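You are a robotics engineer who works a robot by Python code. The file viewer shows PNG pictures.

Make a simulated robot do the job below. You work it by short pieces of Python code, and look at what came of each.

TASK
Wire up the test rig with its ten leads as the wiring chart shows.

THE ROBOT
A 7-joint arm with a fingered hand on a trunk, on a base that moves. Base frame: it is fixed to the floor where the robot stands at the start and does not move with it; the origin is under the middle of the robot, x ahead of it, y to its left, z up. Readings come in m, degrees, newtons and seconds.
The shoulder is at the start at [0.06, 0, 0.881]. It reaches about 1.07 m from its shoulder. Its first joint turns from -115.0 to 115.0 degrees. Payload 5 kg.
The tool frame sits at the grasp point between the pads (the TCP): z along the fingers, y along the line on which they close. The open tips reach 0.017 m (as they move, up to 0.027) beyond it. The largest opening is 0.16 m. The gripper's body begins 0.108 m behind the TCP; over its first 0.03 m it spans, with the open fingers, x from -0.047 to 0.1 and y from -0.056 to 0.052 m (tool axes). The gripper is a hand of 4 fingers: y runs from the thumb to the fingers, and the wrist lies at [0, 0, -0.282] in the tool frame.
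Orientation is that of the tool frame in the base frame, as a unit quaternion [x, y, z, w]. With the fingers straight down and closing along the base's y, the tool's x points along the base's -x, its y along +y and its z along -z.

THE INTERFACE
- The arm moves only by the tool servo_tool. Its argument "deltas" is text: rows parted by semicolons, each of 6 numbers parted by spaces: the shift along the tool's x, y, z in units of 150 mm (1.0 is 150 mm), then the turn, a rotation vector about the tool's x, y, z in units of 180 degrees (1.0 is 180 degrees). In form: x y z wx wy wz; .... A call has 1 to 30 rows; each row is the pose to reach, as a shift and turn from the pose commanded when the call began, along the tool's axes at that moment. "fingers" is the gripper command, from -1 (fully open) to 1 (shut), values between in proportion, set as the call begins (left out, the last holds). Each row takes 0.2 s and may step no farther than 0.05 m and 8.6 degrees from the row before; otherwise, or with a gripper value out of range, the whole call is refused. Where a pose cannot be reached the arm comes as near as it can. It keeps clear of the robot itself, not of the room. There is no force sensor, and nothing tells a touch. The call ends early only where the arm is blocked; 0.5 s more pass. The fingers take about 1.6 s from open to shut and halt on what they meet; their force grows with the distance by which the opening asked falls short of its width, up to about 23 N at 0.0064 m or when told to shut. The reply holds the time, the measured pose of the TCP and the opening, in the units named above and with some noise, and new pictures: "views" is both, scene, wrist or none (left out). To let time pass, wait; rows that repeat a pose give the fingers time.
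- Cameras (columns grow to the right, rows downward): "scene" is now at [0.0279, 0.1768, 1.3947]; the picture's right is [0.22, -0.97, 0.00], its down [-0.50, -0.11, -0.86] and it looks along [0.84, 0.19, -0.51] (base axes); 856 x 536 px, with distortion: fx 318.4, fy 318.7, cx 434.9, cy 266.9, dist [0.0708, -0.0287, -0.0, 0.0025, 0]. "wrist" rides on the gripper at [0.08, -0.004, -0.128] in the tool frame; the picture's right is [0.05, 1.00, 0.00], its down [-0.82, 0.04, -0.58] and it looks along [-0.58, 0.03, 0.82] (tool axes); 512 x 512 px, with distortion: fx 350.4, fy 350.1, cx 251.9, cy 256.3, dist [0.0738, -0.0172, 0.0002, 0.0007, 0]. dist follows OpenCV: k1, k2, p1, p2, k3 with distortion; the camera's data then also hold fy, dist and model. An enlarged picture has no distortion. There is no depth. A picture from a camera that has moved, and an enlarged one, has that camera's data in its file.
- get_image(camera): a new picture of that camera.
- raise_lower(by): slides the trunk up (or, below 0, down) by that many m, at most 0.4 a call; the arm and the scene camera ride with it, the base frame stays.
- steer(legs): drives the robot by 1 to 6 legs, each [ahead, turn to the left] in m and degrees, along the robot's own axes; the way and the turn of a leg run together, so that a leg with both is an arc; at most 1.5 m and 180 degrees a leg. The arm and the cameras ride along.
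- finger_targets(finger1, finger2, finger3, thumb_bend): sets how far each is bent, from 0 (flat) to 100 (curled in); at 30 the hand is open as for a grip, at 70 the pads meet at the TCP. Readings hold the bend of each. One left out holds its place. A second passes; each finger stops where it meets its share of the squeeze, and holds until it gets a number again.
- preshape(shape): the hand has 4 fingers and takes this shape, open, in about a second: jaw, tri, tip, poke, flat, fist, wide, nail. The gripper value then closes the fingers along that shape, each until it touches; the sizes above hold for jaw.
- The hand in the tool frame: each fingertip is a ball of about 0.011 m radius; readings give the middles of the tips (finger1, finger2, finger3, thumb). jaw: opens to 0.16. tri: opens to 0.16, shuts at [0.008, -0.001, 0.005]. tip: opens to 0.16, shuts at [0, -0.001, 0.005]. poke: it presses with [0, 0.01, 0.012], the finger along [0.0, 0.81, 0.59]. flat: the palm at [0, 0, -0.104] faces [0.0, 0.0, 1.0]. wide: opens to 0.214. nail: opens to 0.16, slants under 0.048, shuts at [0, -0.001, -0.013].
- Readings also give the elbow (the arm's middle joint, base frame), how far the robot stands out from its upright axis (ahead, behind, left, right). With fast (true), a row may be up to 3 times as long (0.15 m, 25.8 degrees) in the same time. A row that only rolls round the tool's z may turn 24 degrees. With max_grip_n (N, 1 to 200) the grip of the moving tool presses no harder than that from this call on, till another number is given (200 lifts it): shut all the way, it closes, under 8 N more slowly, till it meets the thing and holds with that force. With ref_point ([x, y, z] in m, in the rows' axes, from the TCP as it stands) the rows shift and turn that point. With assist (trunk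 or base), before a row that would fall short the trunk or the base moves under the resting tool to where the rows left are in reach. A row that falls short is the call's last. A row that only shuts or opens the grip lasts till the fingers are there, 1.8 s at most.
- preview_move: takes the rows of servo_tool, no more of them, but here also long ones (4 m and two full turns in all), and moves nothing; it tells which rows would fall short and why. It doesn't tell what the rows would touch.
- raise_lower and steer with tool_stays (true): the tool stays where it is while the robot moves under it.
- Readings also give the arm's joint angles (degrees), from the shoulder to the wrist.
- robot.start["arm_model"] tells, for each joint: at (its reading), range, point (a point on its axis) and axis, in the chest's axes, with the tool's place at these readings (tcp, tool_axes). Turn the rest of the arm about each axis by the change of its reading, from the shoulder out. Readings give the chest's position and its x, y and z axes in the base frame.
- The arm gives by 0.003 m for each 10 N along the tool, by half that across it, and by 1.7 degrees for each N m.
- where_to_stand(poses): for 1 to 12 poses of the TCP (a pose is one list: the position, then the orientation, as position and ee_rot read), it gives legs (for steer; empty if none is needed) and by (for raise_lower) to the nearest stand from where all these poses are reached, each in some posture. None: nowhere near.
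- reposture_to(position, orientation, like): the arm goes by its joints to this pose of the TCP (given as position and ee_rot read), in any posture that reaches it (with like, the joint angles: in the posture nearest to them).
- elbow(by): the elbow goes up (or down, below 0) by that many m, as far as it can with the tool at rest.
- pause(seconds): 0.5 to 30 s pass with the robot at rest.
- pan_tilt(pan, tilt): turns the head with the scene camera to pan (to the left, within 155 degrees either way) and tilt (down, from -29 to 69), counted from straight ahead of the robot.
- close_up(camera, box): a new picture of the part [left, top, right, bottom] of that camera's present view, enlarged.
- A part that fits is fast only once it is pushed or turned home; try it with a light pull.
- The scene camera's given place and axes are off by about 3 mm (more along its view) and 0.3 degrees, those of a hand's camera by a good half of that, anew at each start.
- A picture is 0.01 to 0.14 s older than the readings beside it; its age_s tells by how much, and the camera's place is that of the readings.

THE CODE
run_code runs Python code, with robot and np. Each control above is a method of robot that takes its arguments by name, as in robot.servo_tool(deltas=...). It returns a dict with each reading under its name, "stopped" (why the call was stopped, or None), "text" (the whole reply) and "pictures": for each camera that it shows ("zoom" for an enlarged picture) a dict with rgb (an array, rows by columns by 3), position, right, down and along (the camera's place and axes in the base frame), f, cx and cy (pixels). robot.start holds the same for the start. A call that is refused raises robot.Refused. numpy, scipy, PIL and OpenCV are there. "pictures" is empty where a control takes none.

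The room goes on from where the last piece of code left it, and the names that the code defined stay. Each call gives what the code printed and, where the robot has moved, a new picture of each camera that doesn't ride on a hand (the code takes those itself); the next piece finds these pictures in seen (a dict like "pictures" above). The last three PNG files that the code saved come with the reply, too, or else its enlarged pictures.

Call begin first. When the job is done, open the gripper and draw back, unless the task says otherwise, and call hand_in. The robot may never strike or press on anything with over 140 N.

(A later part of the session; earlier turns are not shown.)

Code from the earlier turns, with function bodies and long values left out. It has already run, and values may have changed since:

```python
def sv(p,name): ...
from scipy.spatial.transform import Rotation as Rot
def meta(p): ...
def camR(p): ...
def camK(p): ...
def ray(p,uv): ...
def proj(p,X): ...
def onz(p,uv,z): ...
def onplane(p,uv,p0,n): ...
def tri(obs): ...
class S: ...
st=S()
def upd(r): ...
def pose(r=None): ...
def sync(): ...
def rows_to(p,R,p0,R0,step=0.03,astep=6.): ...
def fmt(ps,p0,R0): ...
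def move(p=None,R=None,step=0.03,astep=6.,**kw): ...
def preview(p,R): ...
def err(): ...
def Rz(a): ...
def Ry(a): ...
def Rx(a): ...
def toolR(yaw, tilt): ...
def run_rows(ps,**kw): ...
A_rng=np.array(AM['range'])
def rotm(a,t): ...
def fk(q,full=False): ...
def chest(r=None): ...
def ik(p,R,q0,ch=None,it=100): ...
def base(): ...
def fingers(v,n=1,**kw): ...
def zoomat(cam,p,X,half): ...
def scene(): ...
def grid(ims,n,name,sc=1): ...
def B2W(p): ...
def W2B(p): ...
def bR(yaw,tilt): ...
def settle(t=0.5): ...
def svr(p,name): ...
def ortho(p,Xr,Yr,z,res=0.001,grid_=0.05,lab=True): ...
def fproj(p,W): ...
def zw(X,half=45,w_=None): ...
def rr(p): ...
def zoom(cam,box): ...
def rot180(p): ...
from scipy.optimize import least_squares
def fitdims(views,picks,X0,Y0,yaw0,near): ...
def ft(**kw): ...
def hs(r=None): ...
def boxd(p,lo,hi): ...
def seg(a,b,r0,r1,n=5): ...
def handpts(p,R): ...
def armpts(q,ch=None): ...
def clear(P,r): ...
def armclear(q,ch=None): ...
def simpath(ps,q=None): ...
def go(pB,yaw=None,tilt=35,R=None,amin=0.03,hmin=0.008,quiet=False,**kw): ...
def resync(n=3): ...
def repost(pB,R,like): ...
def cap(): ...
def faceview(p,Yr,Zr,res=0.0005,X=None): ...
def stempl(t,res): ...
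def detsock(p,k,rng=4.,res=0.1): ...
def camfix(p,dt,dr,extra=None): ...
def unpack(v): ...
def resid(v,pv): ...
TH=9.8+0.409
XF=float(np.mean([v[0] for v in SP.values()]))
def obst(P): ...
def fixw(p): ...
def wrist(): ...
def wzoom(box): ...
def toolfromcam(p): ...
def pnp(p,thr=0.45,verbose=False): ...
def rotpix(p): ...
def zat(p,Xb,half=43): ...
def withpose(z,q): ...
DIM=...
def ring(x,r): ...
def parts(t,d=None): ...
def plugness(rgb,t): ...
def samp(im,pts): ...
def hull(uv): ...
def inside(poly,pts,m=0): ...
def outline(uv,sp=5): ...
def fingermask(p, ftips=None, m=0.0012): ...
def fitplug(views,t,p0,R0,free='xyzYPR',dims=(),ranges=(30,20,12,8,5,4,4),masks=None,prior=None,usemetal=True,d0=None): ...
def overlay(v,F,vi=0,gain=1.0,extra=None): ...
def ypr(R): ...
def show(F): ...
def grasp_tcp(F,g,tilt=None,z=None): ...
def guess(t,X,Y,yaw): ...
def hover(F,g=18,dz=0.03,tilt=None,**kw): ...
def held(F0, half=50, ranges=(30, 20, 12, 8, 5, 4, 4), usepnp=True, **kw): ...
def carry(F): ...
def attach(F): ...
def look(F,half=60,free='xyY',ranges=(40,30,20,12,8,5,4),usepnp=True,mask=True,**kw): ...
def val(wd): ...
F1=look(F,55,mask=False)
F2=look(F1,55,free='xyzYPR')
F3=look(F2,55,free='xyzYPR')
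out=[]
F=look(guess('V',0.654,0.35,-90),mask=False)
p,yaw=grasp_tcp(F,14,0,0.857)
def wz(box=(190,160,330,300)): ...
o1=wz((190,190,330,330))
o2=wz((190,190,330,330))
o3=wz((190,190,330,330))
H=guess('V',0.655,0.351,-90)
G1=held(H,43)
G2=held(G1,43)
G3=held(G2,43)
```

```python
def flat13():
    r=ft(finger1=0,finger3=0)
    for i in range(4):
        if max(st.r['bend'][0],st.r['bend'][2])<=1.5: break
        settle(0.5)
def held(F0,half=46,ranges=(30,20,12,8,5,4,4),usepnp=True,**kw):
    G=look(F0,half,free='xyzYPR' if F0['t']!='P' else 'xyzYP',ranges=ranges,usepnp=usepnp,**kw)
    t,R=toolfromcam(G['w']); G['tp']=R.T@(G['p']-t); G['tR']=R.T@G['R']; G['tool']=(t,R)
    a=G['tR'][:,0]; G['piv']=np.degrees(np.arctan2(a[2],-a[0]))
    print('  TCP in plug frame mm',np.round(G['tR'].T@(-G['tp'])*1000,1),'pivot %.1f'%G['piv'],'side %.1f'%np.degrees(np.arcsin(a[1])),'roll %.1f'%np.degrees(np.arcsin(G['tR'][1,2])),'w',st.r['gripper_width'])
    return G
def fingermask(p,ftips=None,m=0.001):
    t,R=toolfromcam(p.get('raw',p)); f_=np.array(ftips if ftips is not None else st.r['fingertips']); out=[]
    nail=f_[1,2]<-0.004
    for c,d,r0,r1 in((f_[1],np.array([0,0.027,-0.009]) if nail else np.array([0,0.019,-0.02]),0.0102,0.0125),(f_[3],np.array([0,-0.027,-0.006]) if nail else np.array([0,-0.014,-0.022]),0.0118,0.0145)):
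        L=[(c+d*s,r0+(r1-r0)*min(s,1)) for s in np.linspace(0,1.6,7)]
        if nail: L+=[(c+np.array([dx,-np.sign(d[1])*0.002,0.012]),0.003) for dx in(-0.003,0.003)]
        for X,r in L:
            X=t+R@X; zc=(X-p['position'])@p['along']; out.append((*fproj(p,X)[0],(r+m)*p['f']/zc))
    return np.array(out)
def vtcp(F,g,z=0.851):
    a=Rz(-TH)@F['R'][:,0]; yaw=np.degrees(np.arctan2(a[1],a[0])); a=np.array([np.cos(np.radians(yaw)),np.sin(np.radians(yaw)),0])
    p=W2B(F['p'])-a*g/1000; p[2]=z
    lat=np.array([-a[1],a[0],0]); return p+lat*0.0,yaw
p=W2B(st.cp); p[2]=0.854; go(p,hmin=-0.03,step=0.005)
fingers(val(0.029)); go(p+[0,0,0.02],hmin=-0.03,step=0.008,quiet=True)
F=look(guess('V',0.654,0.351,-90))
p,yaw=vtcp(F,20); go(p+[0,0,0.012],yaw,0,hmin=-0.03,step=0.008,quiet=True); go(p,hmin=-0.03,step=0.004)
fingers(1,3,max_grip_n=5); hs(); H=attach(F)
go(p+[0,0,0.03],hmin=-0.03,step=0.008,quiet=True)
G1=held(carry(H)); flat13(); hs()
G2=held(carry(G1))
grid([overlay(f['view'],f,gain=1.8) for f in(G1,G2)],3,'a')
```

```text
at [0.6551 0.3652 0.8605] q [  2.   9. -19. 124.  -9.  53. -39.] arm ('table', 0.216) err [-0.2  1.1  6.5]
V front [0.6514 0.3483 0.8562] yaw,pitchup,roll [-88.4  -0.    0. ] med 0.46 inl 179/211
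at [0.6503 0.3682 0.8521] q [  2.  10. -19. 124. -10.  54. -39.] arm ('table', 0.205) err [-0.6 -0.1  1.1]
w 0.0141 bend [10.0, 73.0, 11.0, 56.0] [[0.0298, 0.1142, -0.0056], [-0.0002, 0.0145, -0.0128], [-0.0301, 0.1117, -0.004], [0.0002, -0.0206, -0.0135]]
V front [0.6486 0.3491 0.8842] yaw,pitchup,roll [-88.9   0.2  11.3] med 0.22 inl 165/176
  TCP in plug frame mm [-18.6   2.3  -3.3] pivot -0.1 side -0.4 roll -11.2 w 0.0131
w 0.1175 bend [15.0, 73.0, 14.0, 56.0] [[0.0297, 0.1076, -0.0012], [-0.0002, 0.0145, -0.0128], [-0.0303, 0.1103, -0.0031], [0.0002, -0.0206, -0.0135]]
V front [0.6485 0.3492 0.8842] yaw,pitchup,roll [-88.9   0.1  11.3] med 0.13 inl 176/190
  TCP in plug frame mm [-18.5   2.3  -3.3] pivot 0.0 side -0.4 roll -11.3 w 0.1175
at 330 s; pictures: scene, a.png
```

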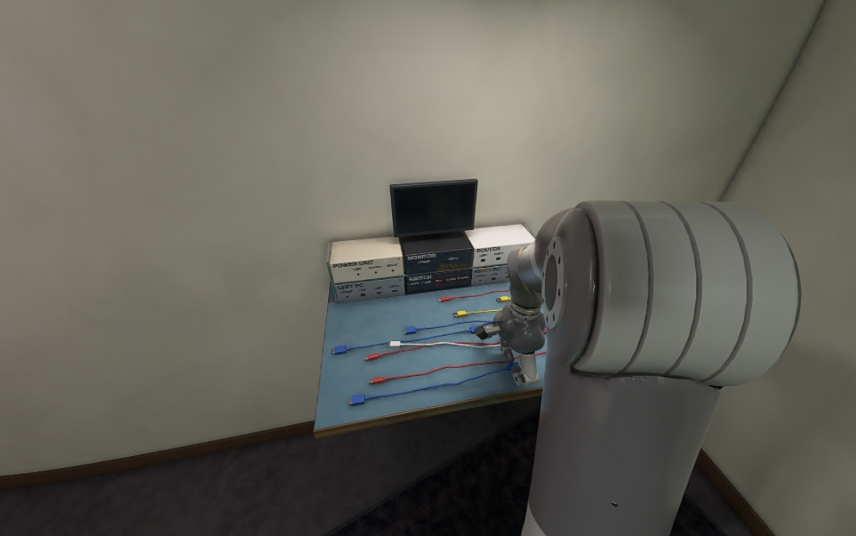

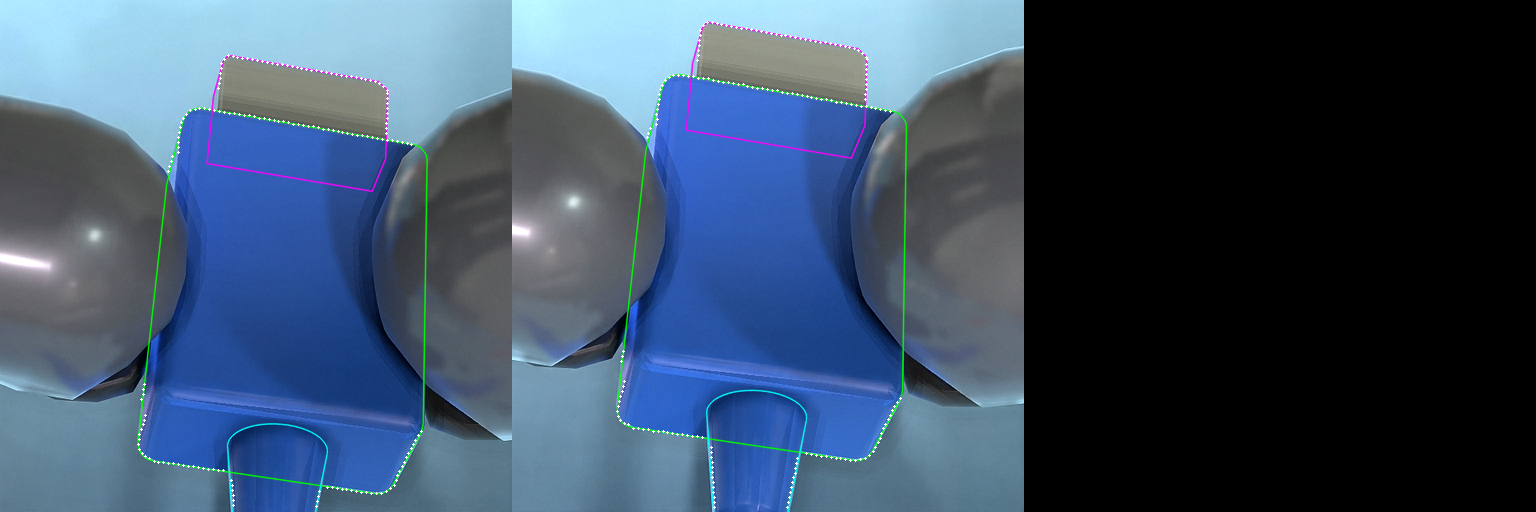

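```python
print(st.r['text'])
r=upd(robot.servo_tool(deltas='0 0 0 0 0 0',max_grip_n=200)); hs()
r=ft(finger1=0,finger3=0); hs(); settle(2); hs()
G2=held(carry(G1))
r=ft(finger1=5,finger3=5); hs(); settle(2); hs()
```

```text
clock: 330.1
position: [0.5751, 0.4769, 0.8812]
ee_rot: [0.631, 0.776, -0.001, 0.0]
gripper_width: 0.1175
shape: fingers
bend: [15.0, 73.0, 14.0, 56.0]
fingertips: [[0.0297, 0.1076, -0.0012], [-0.0002, 0.0145, -0.0128], [-0.0303, 0.1103, -0.0031], [0.0002, -0.0206, -0.0135]]
joint angles: [1.7, 7.5, -18.7, 122.3, -12.9, 59.2, -39.2]
elbow: [0.252, 0.543, 1.3773]
trunk travel left (down, up): [-0.605, 0.385]
robot x, y, heading: [0.107, 0.5312, 10.6]
stands out: [0.578, 0.302, 0.345, 0.345]
chest position: [0.1049, 0.5309, 1.0026]
chest axes: [[0.9834, 0.1816, -0.0001], [-0.1816, 0.9834, 0.0], [0.0, 0.0, 1.0]]
head pan, tilt: [-11.9, 35.1]
w 0.122 bend [11.0, 73.0, 2.0, 56.0] [[0.0294, 0.112, -0.0041], [-0.0002, 0.0145, -0.0128], [-0.0297, 0.1237, -0.0135], [0.0002, -0.0206, -0.0135]]
w 0.1268 bend [7.0, 73.0, 0.0, 56.0] [[0.0297, 0.1166, -0.0079], [-0.0002, 0.0145, -0.0128], [-0.0301, 0.1252, -0.0163], [0.0002, -0.0206, -0.0135]]
w 0.1268 bend [7.0, 73.0, 0.0, 56.0] [[0.0297, 0.1166, -0.0079], [-0.0002, 0.0145, -0.0128], [-0.0301, 0.1252, -0.0163], [0.0002, -0.0206, -0.0135]]
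V front [0.6485 0.3492 0.8843] yaw,pitchup,roll [-88.9   0.1  11.5] med 0.29 inl 178/189
  TCP in plug frame mm [-18.5   2.3  -3.3] pivot -0.0 side -0.3 roll -11.5 w 0.1268
w 0.1296 bend [4.0, 73.0, 4.0, 56.0] [[0.0302, 0.1211, -0.0111], [-0.0002, 0.0145, -0.0128], [-0.0309, 0.1205, -0.0119], [0.0002, -0.0206, -0.0135]]
w 0.13 bend [4.0, 73.0, 4.0, 56.0] [[0.0302, 0.1211, -0.0111], [-0.0002, 0.0145, -0.0128], [-0.0309, 0.1205, -0.0119], [0.0002, -0.0206, -0.0135]]
at 337 s; pictures: scene, 467_zoom.png
```

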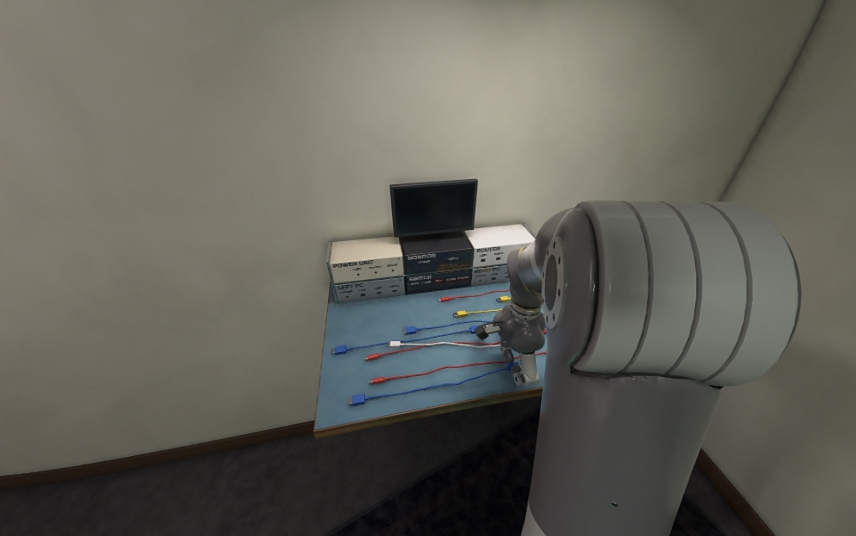

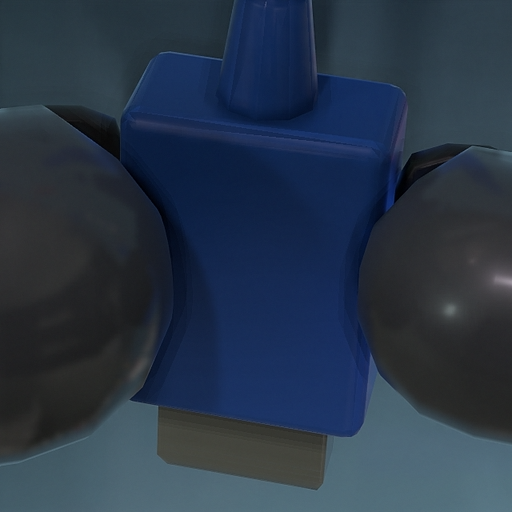

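```python
flat13()
p=W2B(st.cp); p[2]=0.8555; go(p,hmin=-0.03,step=0.005); hs()
fingers(val(0.030)); hs(); go(p+[0,0,0.03],hmin=-0.03,step=0.008,quiet=True)
F=look(guess('V',0.65,0.349,-89))
go([0.70,0.42,1.0],-45,10); go([0.76,0.52,1.02],0,20)
q=np.array(st.r['joint angles']); print(q)
like=[0,10,0,100,20,-55,100]
repost([0.76,0.52,1.03],bR(0,15),like); resync(1)
go([0.82,0.58,0.95],80,0)
go([0.837,0.58,0.89],90,0,hmin=-0.01)
F=look(guess('V',0.837,0.597,90)); grid([overlay(F['view'],F),rr(F['w'])],2,'a')
```

```text
at [0.6504 0.3677 0.8562] q [  2.  10. -18. 124. -10.  55. -39.] arm ('table', 0.209) err [-0.5 -0.7  0.7]
w 0.13 bend [4.0, 73.0, 0.0, 56.0] [[0.0302, 0.1211, -0.0111], [-0.0002, 0.0145, -0.0128], [-0.0297, 0.1266, -0.0169], [0.0002, -0.0206, -0.0135]]
w 0.0294 bend [1.0, 68.0, 1.0, 52.0] [[0.03, 0.1242, -0.0138], [-0.0005, 0.0255, -0.013], [-0.0302, 0.1259, -0.0149], [0.0001, -0.028, -0.0135]]
V front [0.6494 0.3471 0.8562] yaw,pitchup,roll [-87.8  -0.    0. ] med 0.47 inl 171/171
at [0.7014 0.4196 1.0018] q [ -4.  -1. -12. 113. -27.  71. -68.] arm ('table', 0.314) err [ 1.4 -0.4  1.8]
at [0.76   0.5211 1.0219] q [ -10.   -2.   -8.  113.  -17.   57. -102.] arm ('table', 0.314) err [0.  1.1 1.9]
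[  -9.9   -2.    -7.6  113.3  -16.7   56.9 -102. ]
target q [ 10.   1.  14. 100. 164. -75. 117.] 0.2422273442804995
Traceback (most recent call last):
  File "code48", line 9, in <module>
    repost([0.76,0.52,1.03],bR(0,15),like); resync(1)
    ~~~~~~^^^^^^^^^^^^^^^^^^^^^^^^^^^^^^^^
  File "code28", line 27, in repost
    r=upd(robot.reposture_to(position=[float(x) for x in p],orientation=[float(x) for x in Rot.from_matrix(R).as_quat()],like=[float(x) for x in q]))
          ~~~~~~~~~~~~~~~~~~^^^^^^^^^^^^^^^^^^^^^^^^^^^^^^^^^^^^^^^^^^^^^^^^^^^^^^^^^^^^^^^^^^^^^^^^^^^^^^^^^^^^^^^^^^^^^^^^^^^^^^^^^^^^^^^^^^^^^^^^
Refused: it found no way there; nothing moved
at 349 s; pictures: scene, 481_zoom.png
```

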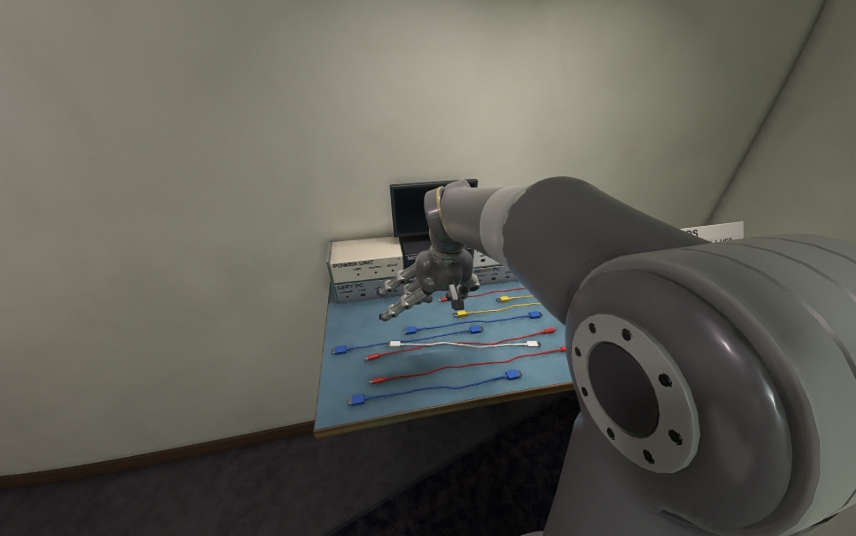

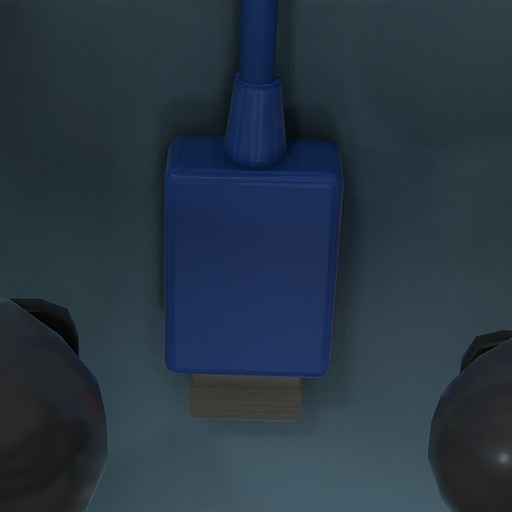

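```python
rng=np.random.default_rng(0)
def wrist_sols(p,R,qa,ch=None,wide=False):
    # for a fixed arm (first four joints), all wrist solutions, limits ignored
    c,C=ch or chest(); Rc=C.T@R; out=[]
    for s in ([0,60,-90],[180,-60,90],[90,100,0],[-90,-100,0],[0,30,90],[180,-30,-90]):
        o=least_squares(lambda x:Rot.from_matrix(fk(np.r_[qa,x])[1]@Rc.T).as_rotvec(),s)
        if o.cost<1e-8:
            x=(o.x+180)%360-180
            if not any(np.abs(x-y).max()<1 for y in out): out.append(x)
    return out
for X,Y,Z,yaw,t in [(0.837,0.58,0.852,y,0) for y in (-180,-135,-90,-45,0,45,90,135)]+[(0.70,0.70,0.852,90,0),(0.87,0.43,0.852,90,0),(1.0,0.7,1.01,0,40),(0.97,0.7,0.875,0,40),(0.97,0.3,0.875,0,40)]:
    p=B2W([X,Y,Z]); R=bR(yaw,t); c,C=chest(); wp=C.T@(p-R[:,2]*0.282-c)
    o=least_squares(lambda x:fk([x[0],x[1],0,x[2],0,0,0],True)[2][5]-wp,[0,30,90]); qa=[o.x[0],o.x[1],0,o.x[2]]
    print((X,Y,Z,yaw,t),np.round(qa),[np.round(x) for x in wrist_sols(p,R,qa)])
```

```text
(0.837, 0.58, 0.852, -180, 0) [-7. 31.  0. 91.] [array([-19.,  68.,  79.]), array([-161.,  -68.,  -64.])]
(0.837, 0.58, 0.852, -135, 0) [-7. 31.  0. 91.] [array([-19.,  68.,  34.]), array([-161.,  -68., -109.])]
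(0.837, 0.58, 0.852, -90, 0) [-7. 31.  0. 91.] [array([-19.,  68., -11.]), array([-161.,  -68., -154.])]
(0.837, 0.58, 0.852, -45, 0) [-7. 31.  0. 91.] [array([-19.,  68., -56.]), array([-161.,  -68.,  161.])]
(0.837, 0.58, 0.852, 0, 0) [-7. 31.  0. 91.] [array([ -19.,   68., -101.]), array([-161.,  -68.,  116.])]
(0.837, 0.58, 0.852, 45, 0) [-7. 31.  0. 91.] [array([ -19.,   68., -146.]), array([-161.,  -68.,   71.])]
(0.837, 0.58, 0.852, 90, 0) [-7. 31.  0. 91.] [array([-19.,  68., 169.]), array([-161.,  -68.,   26.])]
(0.837, 0.58, 0.852, 135, 0) [-7. 31.  0. 91.] [array([-19.,  68., 124.]), array([-161.,  -68.,  -19.])]
(0.7, 0.7, 0.852, 90, 0) [-24.  18.   0. 112.] [array([ -16.,   59., -172.]), array([-164.,  -59.,   40.])]
(0.87, 0.43, 0.852, 90, 0) [ 7. 35.  0. 84.] [array([-20.,  72., 153.]), array([-160.,  -72.,   13.])]
(1.0, 0.7, 1.01, 0, 40) [-19.  27.   0.  83.] [array([-32.,  39., -66.]), array([168., -39., 134.])]
(0.97, 0.7, 0.875, 0, 40) [-20.  31.   0.  97.] [array([-50.,  21., -36.]), array([140., -21., 155.])]
(0.97, 0.3, 0.875, 0, 40) [21. 32.  0. 97.] [array([  40.,   22., -156.]), array([-129.,  -22.,   35.])]
at 349 s; pictures: none, as the robot has not moved
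```

```python
def ik3(pB,R,j3,q0=None,ch=None):
    c,C=ch or chest(); p=C.T@(B2W(pB)-c); Rc=C.T@R; best=None
    seeds=[q0] if q0 is not None else []
    seeds+=[[j3*0.6,35,j3,90,-20,65,s] for s in(-100,-160,-20,60)]
    for s in seeds:
        def f(x):
            pp,RR=fk(np.r_[x[:2],j3,x[2:]]); return np.r_[pp-p,0.3*Rot.from_matrix(RR@Rc.T).as_rotvec()]
        o=least_squares(f,np.r_[s[:2],s[3:]]); q=np.r_[o.x[:2],j3,o.x[2:]]; q=(q+180)%360-180
        if o.cost<1e-9 and q[5]>0 and q[3]>0: return q
    return None
def margin(q): return float(np.min(np.minimum(q-A_rng[:,0],A_rng[:,1]-q)))
for j3 in (0,20,40,60,80):
    q=ik3([0.837,0.58,0.852],bR(90,0),j3); print(j3,q.round(0),margin(q),armclear(q))
```

```text
0 [ -7.  31.   0.  91. -19.  68. 169.] 3.2030896717844257 ('rig', 0.136)
20 [  7.  32.  20.  91. -31.  69. 177.] -5.359946654329065 ('rig', 0.14)
40 [  21.   36.   40.   91.  -46.   73. -174.] -2.232918918376299 ('rig', 0.144)
60 [  33.   45.   60.   91.  -65.   80. -166.] 5.5681722889493415 ('rig', 0.148)
80 [  40.   61.   80.   92.  -90.   97. -162.] 9.655522895122346 ('rig', 0.15)
at 349 s; pictures: none, as the robot has not moved
```

```python
def repo(pB,R,j3):
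    q=ik3(pB,R,j3); print('target',q.round(0),margin(q),armclear(q)); p=B2W(pB)
    q0=np.array(st.r['joint angles']); c,C=chest(); wa=9; wh=9
    for s in np.linspace(0,1,15):
        qq=q0+(q-q0)*s; wa=min(wa,armclear(qq)[1]); pp,RR=fk(qq); wh=min(wh,min(clear(*handpts(C@pp+c,C@RR)).values()))
    print('path clear',wa,wh); assert wa>0.04 and wh>0.03
    r=upd(robot.reposture_to(position=[float(x) for x in p],orientation=[float(x) for x in Rot.from_matrix(R).as_quat()],like=[float(x) for x in q]))
    st.cp,st.cR=p,R; print('at',W2B(pose()[0]),'q',np.round(r['joint angles']),err()); return r
repo([0.81,0.58,0.97],bR(70,0),65)
go([0.837,0.58,0.89],90,0,hmin=-0.01)
F=look(guess('V',0.837,0.597,90)); grid([overlay(F['view'],F),rr(F['w'])],2,'a')
```

```text
target [  37.   35.   65.   88.  -59.   92. -156.] 15.946545264475162 ('mon', 0.198)
path clear 0.198 0.074
at [0.8093 0.5796 0.9705] q [  37.   34.   64.   89.  -58.   91. -156.] (array([-0.5771, -0.4812,  0.5   ]), array([-0.0877, -0.0738,  0.1358]))
at [0.8368 0.5826 0.8912] q [  34.   44.   62.   90.  -64.   84. -169.] arm ('mon', 0.16) err [-0.2  2.6  1.2]
V front [0.837  0.594  0.8562] yaw,pitchup,roll [89.6 -0.   0. ] med 0.46 inl 186/200
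at 354 s; pictures: scene, a.png
```

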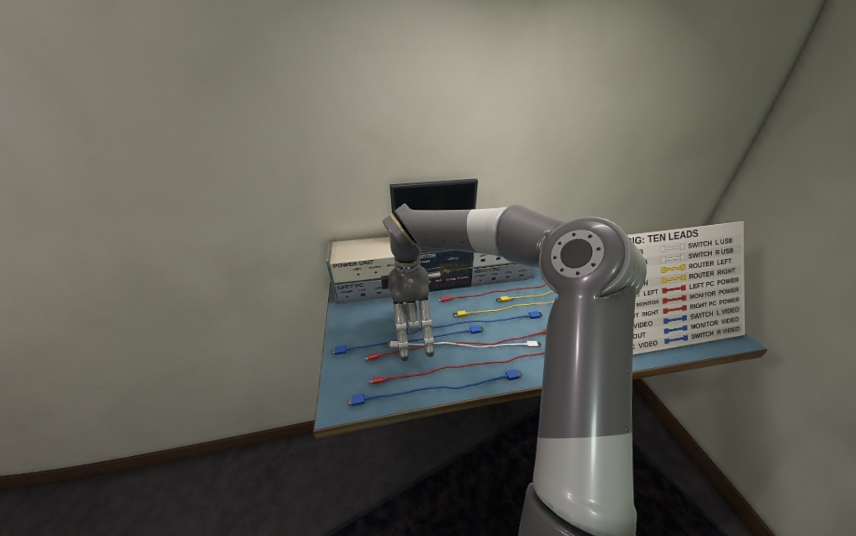

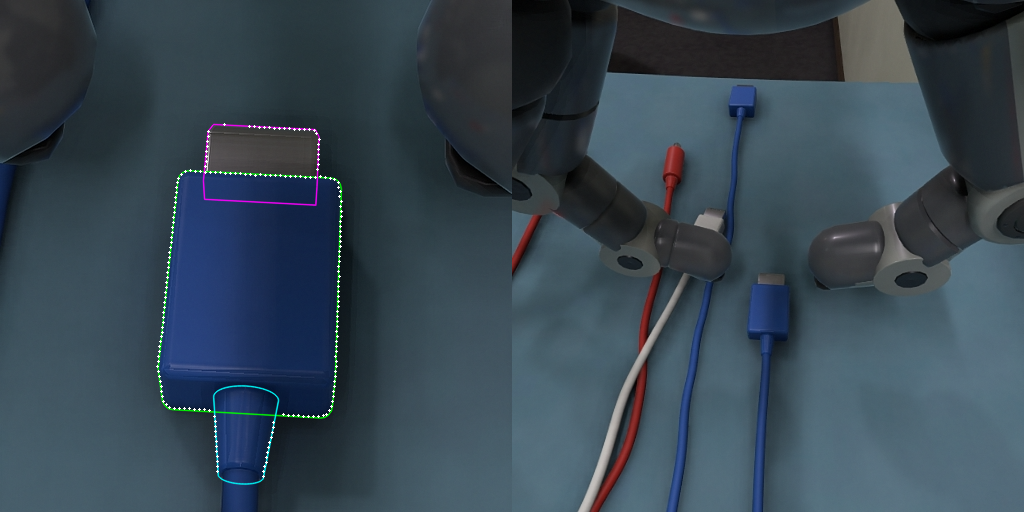

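```python
ZV={'V':0.8555,'U':0.8532,'L':0.8575,'P':0.8525}
GG={'V':20,'U':19.5,'L':17.5,'P':20}
def tool_now():
    settle(); w=wrist(); t,R=toolfromcam(w); p,_=pose(); return (2*t+p)/3,R
def bias(): 
    t,R=tool_now(); return W2B(t-st.cp)
def vpick(F,g=None,dz=0.0,force=5,lift=0.03,extra=0.009,flip=False):
    t=F['t']; g=GG[t] if g is None else g
    p,yaw=vtcp(F,g,ZV[t]+dz)
    if flip: yaw+=180
    fingers(val(DIM[t]['W']/1000+extra),max_grip_n=200)
    go(p+[0,0,0.014],yaw,0,hmin=-0.03,step=0.01,quiet=True); b=bias()
    go(p-b,hmin=-0.03,step=0.005,quiet=True); b2=bias(); print('bias',b*1000,'at grasp off by',(b2-b)*1000)
    H=dict(F); t_,R_=tool_now(); H['tp']=R_.T@(F['p']-t_); H['tR']=R_.T@F['R']
    fingers(1,3,max_grip_n=force); hs()
    go(p-b+[0,0,lift],hmin=-0.03,step=0.006,quiet=True)
    return held(carry(H))
G=vpick(F); grid([overlay(G['view'],G,gain=1.5),rr(G['w'])],2,'a')
```

```text
bias [-1.5182 -0.6327  0.463 ] at grasp off by [ 1.3073  0.4008 -0.5034]
w 0.0115 bend [12.0, 73.0, 14.0, 57.0] [[0.0299, 0.1109, -0.0038], [-0.0004, 0.0152, -0.0123], [-0.03, 0.1099, -0.003], [0.0003, -0.021, -0.0141]]
V front [0.8396 0.5936 0.8842] yaw,pitchup,roll [89.6 -1.3 -0.9] med 0.37 inl 141/143
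  TCP in plug frame mm [-20.4   2.5  -0.4] pivot 1.4 side 0.2 roll 0.9 w 0.0113
at 362 s; pictures: scene, a.png
```

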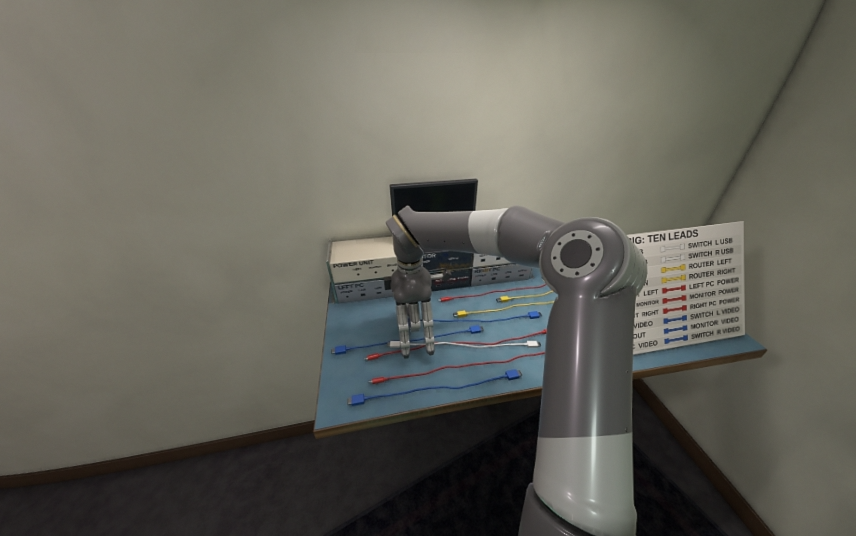

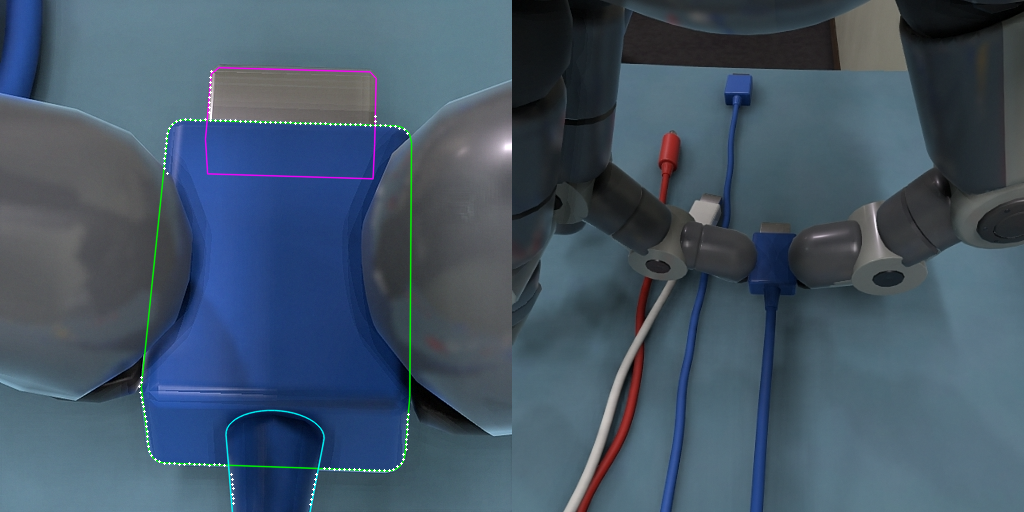

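```python
ZR=1.001
go([0.85,0.59,0.93],70,5,step=0.015)
go([0.88,0.61,0.97],0,25,step=0.015)
go([0.92,0.63,1.03],0,40,step=0.015)
G=held(carry(G)); hs()
grid([overlay(G['view'],G,gain=1.2),rr(G['w'])],2,'a')
```

```text
at [0.8509 0.5891 0.9292] q [  34.   42.   63.   86.  -59.   85. -153.] arm ('mon', 0.158) err [ 0.9 -0.9 -0.8]
at [0.8808 0.6107 0.9699] q [ 31.  24.  54. 100. -52.  53. -65.] arm ('mon', 0.242) err [ 0.8  0.7 -0.1]
at [0.9198 0.6317 1.0296] q [ 29.  19.  52. 102. -58.  41. -51.] arm ('mon', 0.269) err [-0.2  1.7 -0.4]
V front [0.9365 0.628  1.0425] yaw,pitchup,roll [ 0.4 40.6 -0.8] med 0.39 inl 164/181
  TCP in plug frame mm [-20.9   2.6   0.8] pivot -0.5 side 0.5 roll 0.6 w 0.0113
w 0.0113 bend [17.0, 73.0, 22.0, 57.0] [[0.0302, 0.105, 0.0013], [-0.0004, 0.0152, -0.0123], [-0.03, 0.0995, 0.0021], [0.0, -0.0201, -0.0138]]
at 369 s; pictures: scene, a.png
```

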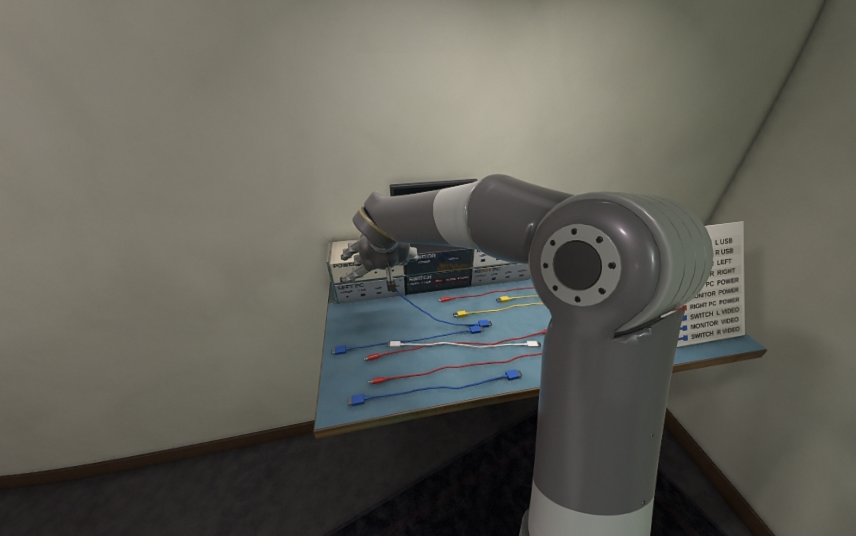

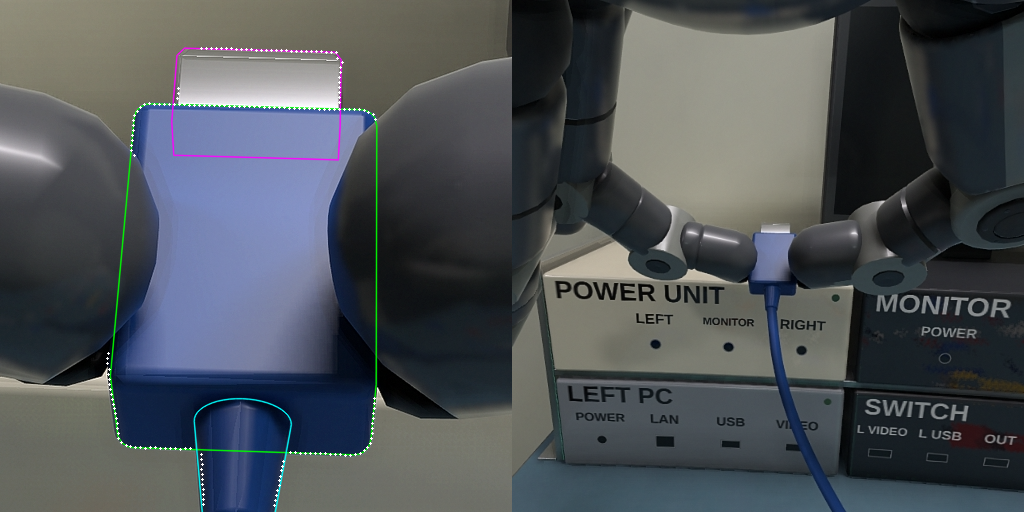

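```python
go([XF+0.010,0.63,1.028],step=0.015,hmin=-0.02)
def pivguess(G,piv):
    H=dict(G); Rn=Ry(piv-G['piv'])
    H['tR']=Rn@G['tR']; H['tp']=Rn@G['tp']; H['piv']=piv; return H
ims=[]
for z in (1.018,1.014,1.011,1.009,1.007):
    go([XF+0.010,0.63,z],step=0.002,hmin=-0.03); settle()
    ims.append(wz((200,180,320,300))); hs()
grid(ims,3,'a')
```

```text
at [1.0033 0.6303 1.0279] q [ 20.  31.  47.  85. -64.  48. -57.] arm ('mon', 0.185) err [-0.   0.3 -0.1]
at [1.0052 0.6309 1.018 ] q [ 20.  31.  46.  86. -65.  46. -55.] arm ('mon', 0.184) err [1.9 0.9 0. ]
w 0.0113 bend [17.0, 73.0, 22.0, 57.0] [[0.0302, 0.105, 0.0013], [-0.0004, 0.0152, -0.0123], [-0.03, 0.0995, 0.0021], [0.0, -0.0201, -0.0138]]
at [1.0018 0.6303 1.0138] q [ 20.  31.  46.  87. -65.  46. -54.] arm ('mon', 0.184) err [-1.6  0.3 -0.2]
w 0.0113 bend [17.0, 73.0, 22.0, 57.0] [[0.0302, 0.105, 0.0013], [-0.0004, 0.0152, -0.0123], [-0.03, 0.0995, 0.0021], [0.0, -0.0201, -0.0138]]
at [1.0028 0.6305 1.0131] q [ 20.  32.  46.  87. -65.  46. -54.] arm ('mon', 0.184) err [-0.5  0.5  2.1]
w 0.0113 bend [17.0, 73.0, 22.0, 57.0] [[0.0302, 0.105, 0.0013], [-0.0004, 0.0152, -0.0123], [-0.03, 0.0995, 0.0021], [0.0, -0.0201, -0.0138]]
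at [1.002  0.6295 1.0095] q [ 20.  32.  46.  87. -65.  45. -54.] arm ('mon', 0.184) err [-1.3 -0.5  0.5]
w 0.0113 bend [17.0, 72.0, 22.0, 57.0] [[0.0302, 0.105, 0.0013], [-0.0004, 0.0152, -0.0123], [-0.03, 0.0995, 0.0021], [0.0, -0.0201, -0.0138]]
at [1.0029 0.6304 1.0085] q [ 20.  32.  46.  87. -65.  45. -54.] arm ('mon', 0.184) err [-0.4  0.4  1.5]
w 0.0115 bend [17.0, 72.0, 22.0, 57.0] [[0.0302, 0.105, 0.0013], [-0.0004, 0.0152, -0.0123], [-0.03, 0.0995, 0.0021], [0.0, -0.0201, -0.0138]]
at 378 s; pictures: scene, a.png
```

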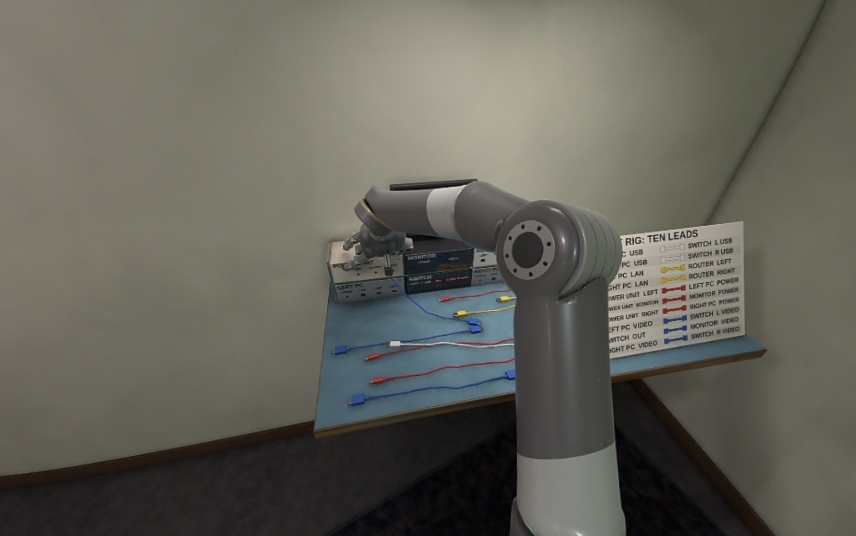

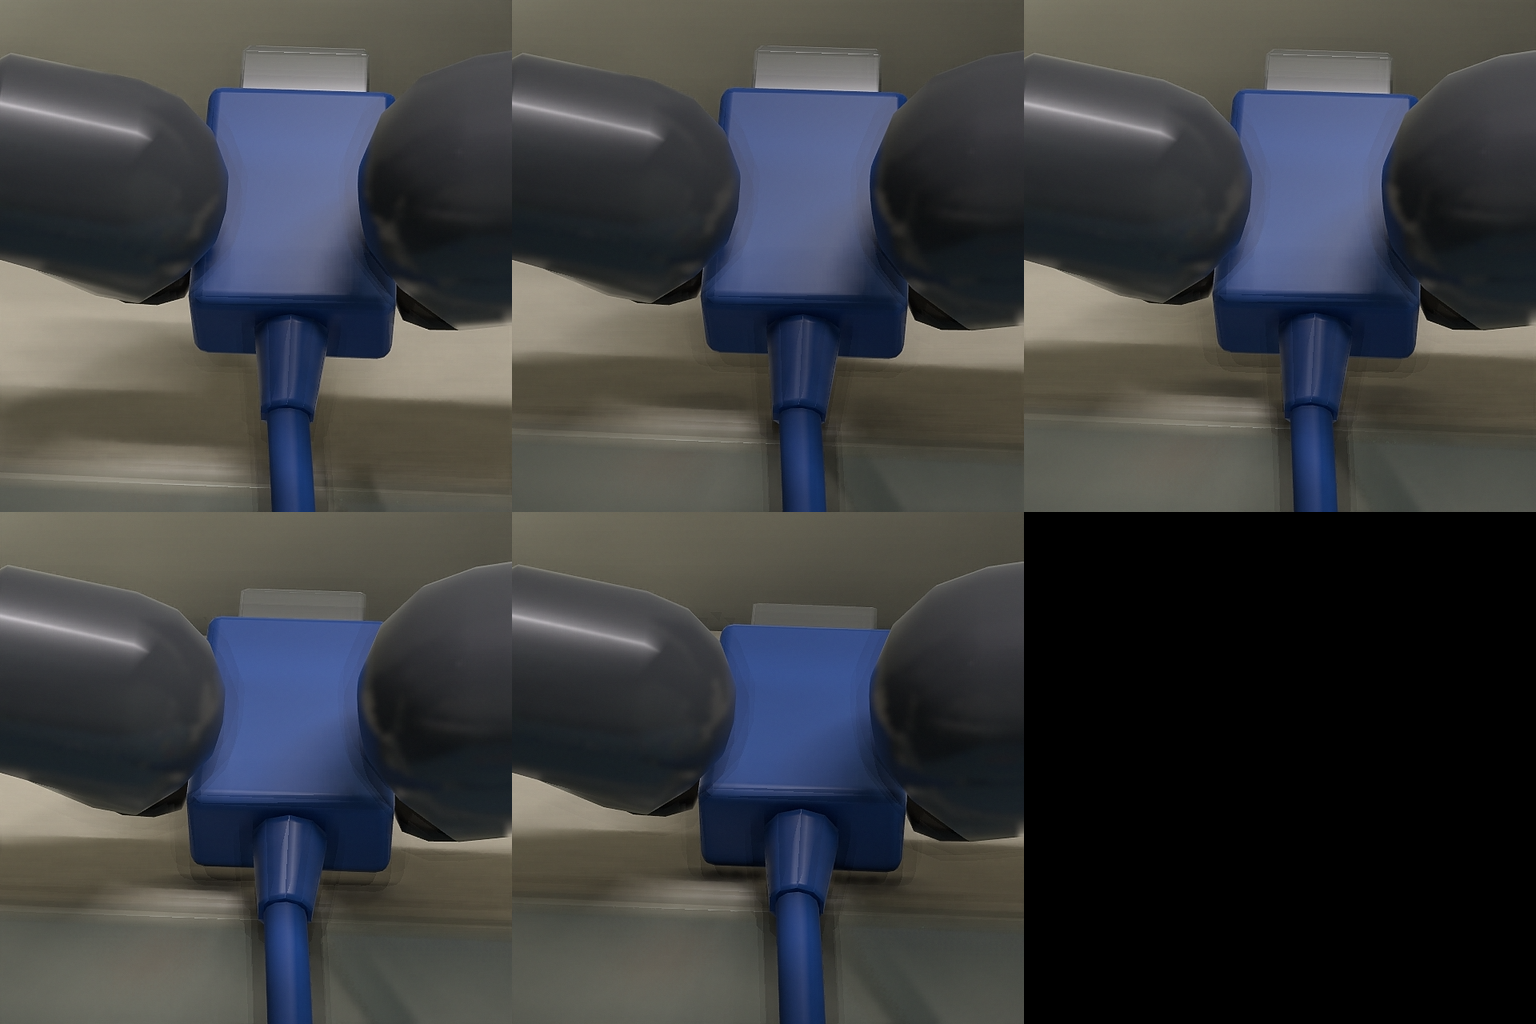

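```python
def heldms(G,pivs=(0,),half=46,usepnp=True):
    # one picture, several starting guesses
    settle(); w=wrist(); q=pnp(w)[0] if usepnp else w; t,R=toolfromcam(q)
    cen=t+R@(G['tp']-G['tR'][:,0]*0.012)
    z=rot180(withpose(zat(q,W2B(cen),half),q)); z['raw']=q; M=fingermask(z); best=None
    for dp in pivs:
        H=pivguess(G,G['piv']+dp)
        try: K=fitplug([z],G['t'],t+R@H['tp'],R@H['tR'],free='xyzYPR' if G['t']!='P' else 'xyzYP',ranges=(25,15,10,6,4,4),masks=[M])
        except Exception as e: continue
        if best is None or K['inl']>best['inl']+2: best=K
    if best is None: best=carry(G); best.update(med=9,inl=0,n=0,C=[])
    K=best; K['view']=z; K['w']=q; show(K)
    K['tp']=R.T@(K['p']-t); K['tR']=R.T@K['R']; K['tool']=(t,R); a=K['tR'][:,0]; K['piv']=np.degrees(np.arctan2(a[2],-a[0]))
    print('  TCP in plug frame mm',np.round(K['tR'].T@(-K['tp'])*1000,1),'pivot %.1f'%K['piv'],'side %.1f'%np.degrees(np.arcsin(a[1])),'roll %.1f'%np.degrees(np.arcsin(K['tR'][1,2])),'w',st.r['gripper_width'],'tool off',np.round(W2B(t-st.cp)*1000,1))
    return K
G=heldms(G,(8,16,24)); ims=[overlay(G['view'],G,gain=1.3)]
for z in (1.005,1.003):
    go([XF+0.010,0.63,z],step=0.002,hmin=-0.03,quiet=True)
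    G=heldms(G,(0,8,16)); ims.append(overlay(G['view'],G,gain=1.3))
grid(ims,3,'a')
```

```text
V front [1.0224 0.6283 1.0178] yaw,pitchup,roll [ 0.2 26.  -0.1] med 0.49 inl 159/167
  TCP in plug frame mm [-20.8   2.3   0.3] pivot 14.0 side 0.3 roll 0.2 w 0.0115 tool off [0.3 0.6 2. ]
V front [1.0223 0.6284 1.0179] yaw,pitchup,roll [ 0.2 26.1 -0. ] med 0.41 inl 160/168
  TCP in plug frame mm [-21.    2.2   0.1] pivot 14.2 side 0.3 roll 0.1 w 0.0121 tool off [0.1 0.6 3.7]
V front [1.0222 0.6284 1.0179] yaw,pitchup,roll [ 0.2 26.2 -0.2] med 0.47 inl 161/167
  TCP in plug frame mm [-21.3   2.2  -0.4] pivot 14.1 side 0.3 roll 0.2 w 0.0127 tool off [-0.1  0.6  5.2]
at 381 s; pictures: scene, a.png
```

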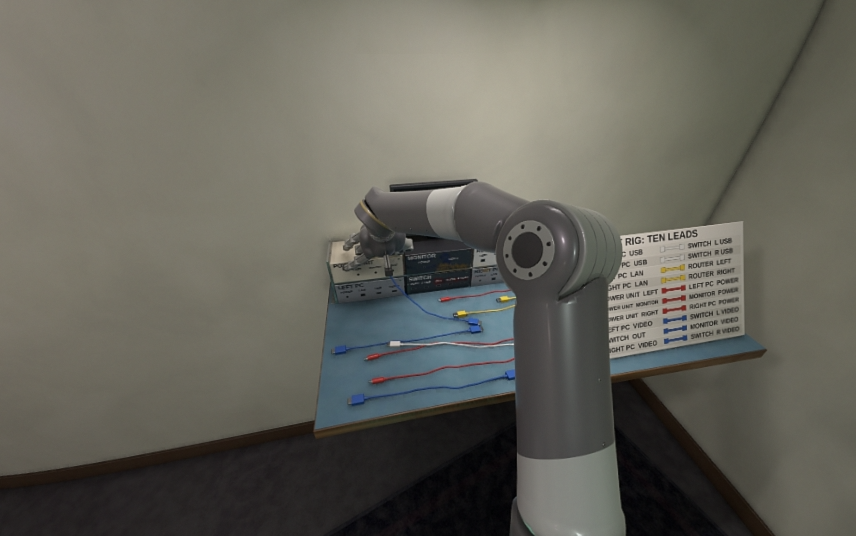

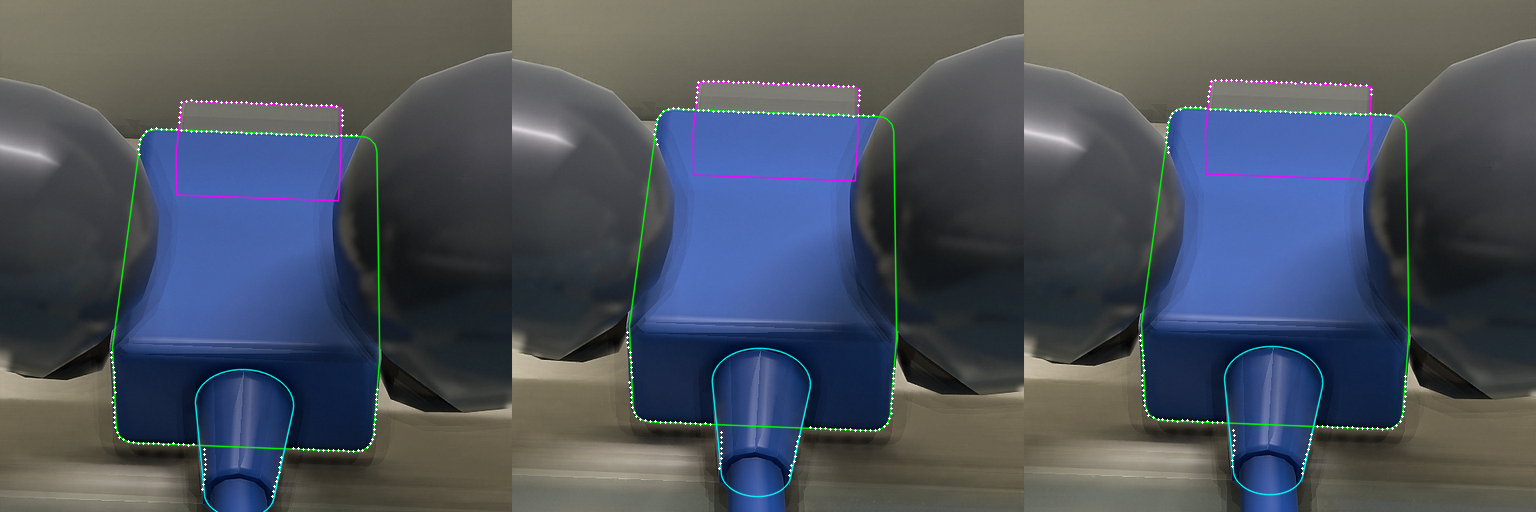

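```python
ims=[]
for x,z in ((0.0125,1.004),(0.015,1.003),(0.017,1.003)):
    go([XF+x,0.63,z],step=0.001,hmin=-0.03,quiet=True)
    G=heldms(G,(0,8,16)); ims.append(overlay(G['view'],G,gain=1.3))
grid(ims,3,'a')
```

```text
V front [1.0231 0.6284 1.017 ] yaw,pitchup,roll [ 0.2 23.8 -0.1] med 0.44 inl 161/167
  TCP in plug frame mm [-20.8   2.2  -0.7] pivot 16.4 side 0.3 roll 0.2 w 0.0134 tool off [-1.5  0.6  3.9]
V front [1.0268 0.6282 1.0102] yaw,pitchup,roll [ 0.   8.1 -0.2] med 0.03 inl 98/100
  TCP in plug frame mm [-19.4   2.2  -0.4] pivot 32.0 side -0.0 roll 0.4 w 0.0133 tool off [-0.7  0.5  4.1]
V front [1.0276 0.6281 1.0088] yaw,pitchup,roll [-0.3  5.1 -0.3] med 0.30 inl 89/98
  TCP in plug frame mm [-19.3   2.2  -0.1] pivot 34.9 side -0.6 roll 0.6 w 0.0133 tool off [-1.9  0.5  3.9]
at 384 s; pictures: scene, a.png
```

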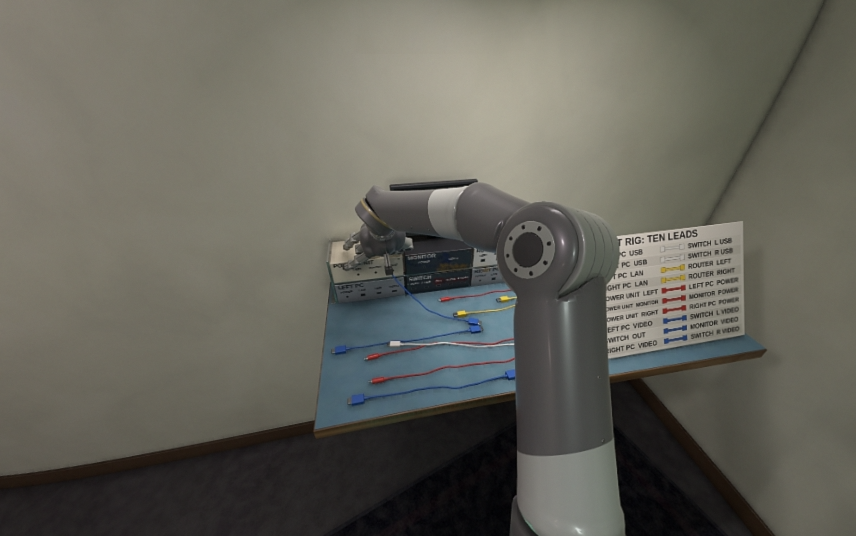

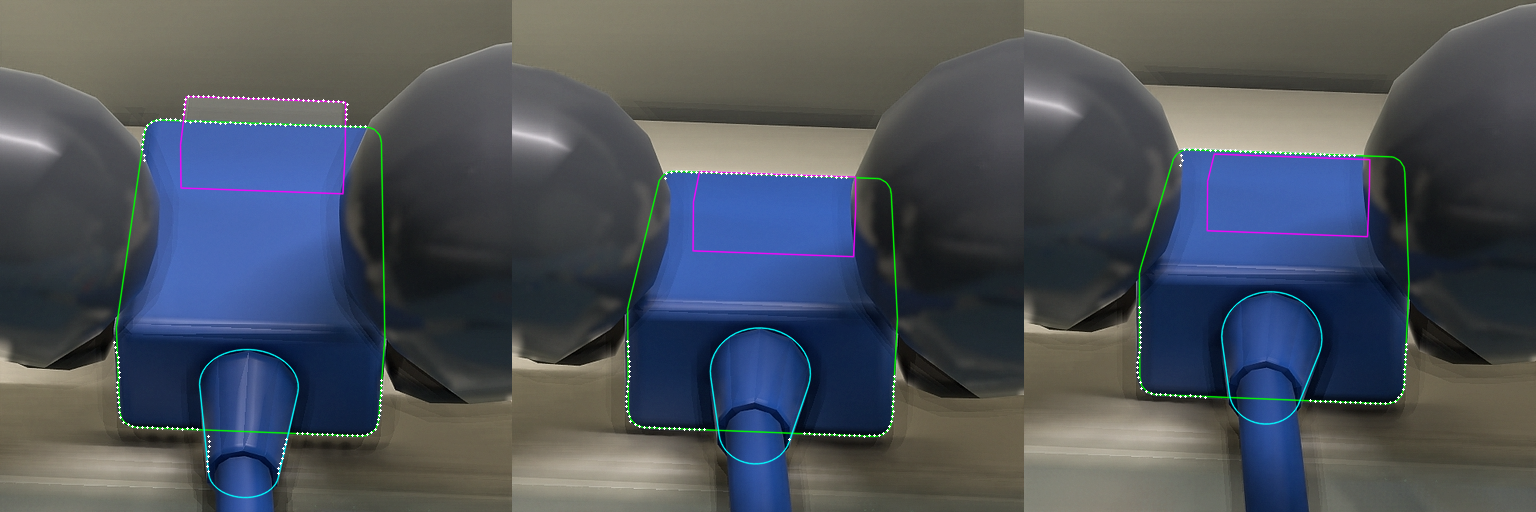

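```python
go([XF+0.017,0.63,1.003],R=bR(0,45)@Rx(-6),step=0.001,astep=1.5,hmin=-0.03,quiet=True)
G=heldms(G,(0,5)); ims=[overlay(G['view'],G,gain=1.3)]
go([XF+0.013,0.63,1.02],step=0.003,hmin=-0.03,quiet=True)
G=heldms(G,(0,-5)); ims.append(overlay(G['view'],G,gain=1.3))
go([XF-0.04,0.63,1.02],step=0.01,hmin=-0.03,quiet=True)
fingers(1,3,max_grip_n=200); hs()
def flat13():
    for i in range(5):
        ft(finger1=0,finger3=0)
        if max(st.r['bend'][0],st.r['bend'][2])<=1.5: break
flat13(); hs()
G=heldms(G,(0,-5)); ims.append(overlay(G['view'],G,gain=1.3))
grid(ims,3,'a')
```

```text
V front [1.0281 0.629  1.0074] yaw,pitchup,roll [ 1.7  0.9 -0.2] med 0.12 inl 90/91
  TCP in plug frame mm [-18.5   2.2   0.2] pivot 44.0 side -2.7 roll 4.3 w 0.0131 tool off [-0.8  0.6  4.3]
V front [1.0279 0.6289 1.0227] yaw,pitchup,roll [ 1.4 14.5  2.6] med 0.22 inl 118/122
  TCP in plug frame mm [-21.3   2.6   2.7] pivot 30.5 side -1.9 roll 2.1 w 0.0113 tool off [0.2 0.9 0. ]
w 0.0094 bend [15.0, 72.0, 25.0, 57.0] [[0.0299, 0.1084, -0.0025], [-0.0002, 0.0152, -0.0116], [-0.0302, 0.0972, 0.0045], [0.0003, -0.0197, -0.0127]]
w 0.1349 bend [0.0, 72.0, 0.0, 57.0] [[0.0305, 0.126, -0.0163], [-0.0002, 0.0152, -0.0116], [-0.0293, 0.1244, -0.0148], [0.0003, -0.0197, -0.0127]]
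V front [0.9734 0.6281 1.0225] yaw,pitchup,roll [ 1.6 13.8  2. ] med 0.03 inl 99/100
  TCP in plug frame mm [-19.7   2.8   2.1] pivot 31.0 side -1.8 roll 2.7 w 0.1349 tool off [ 0.3  0.3 -0.1]
at 393 s; pictures: scene, a.png
```

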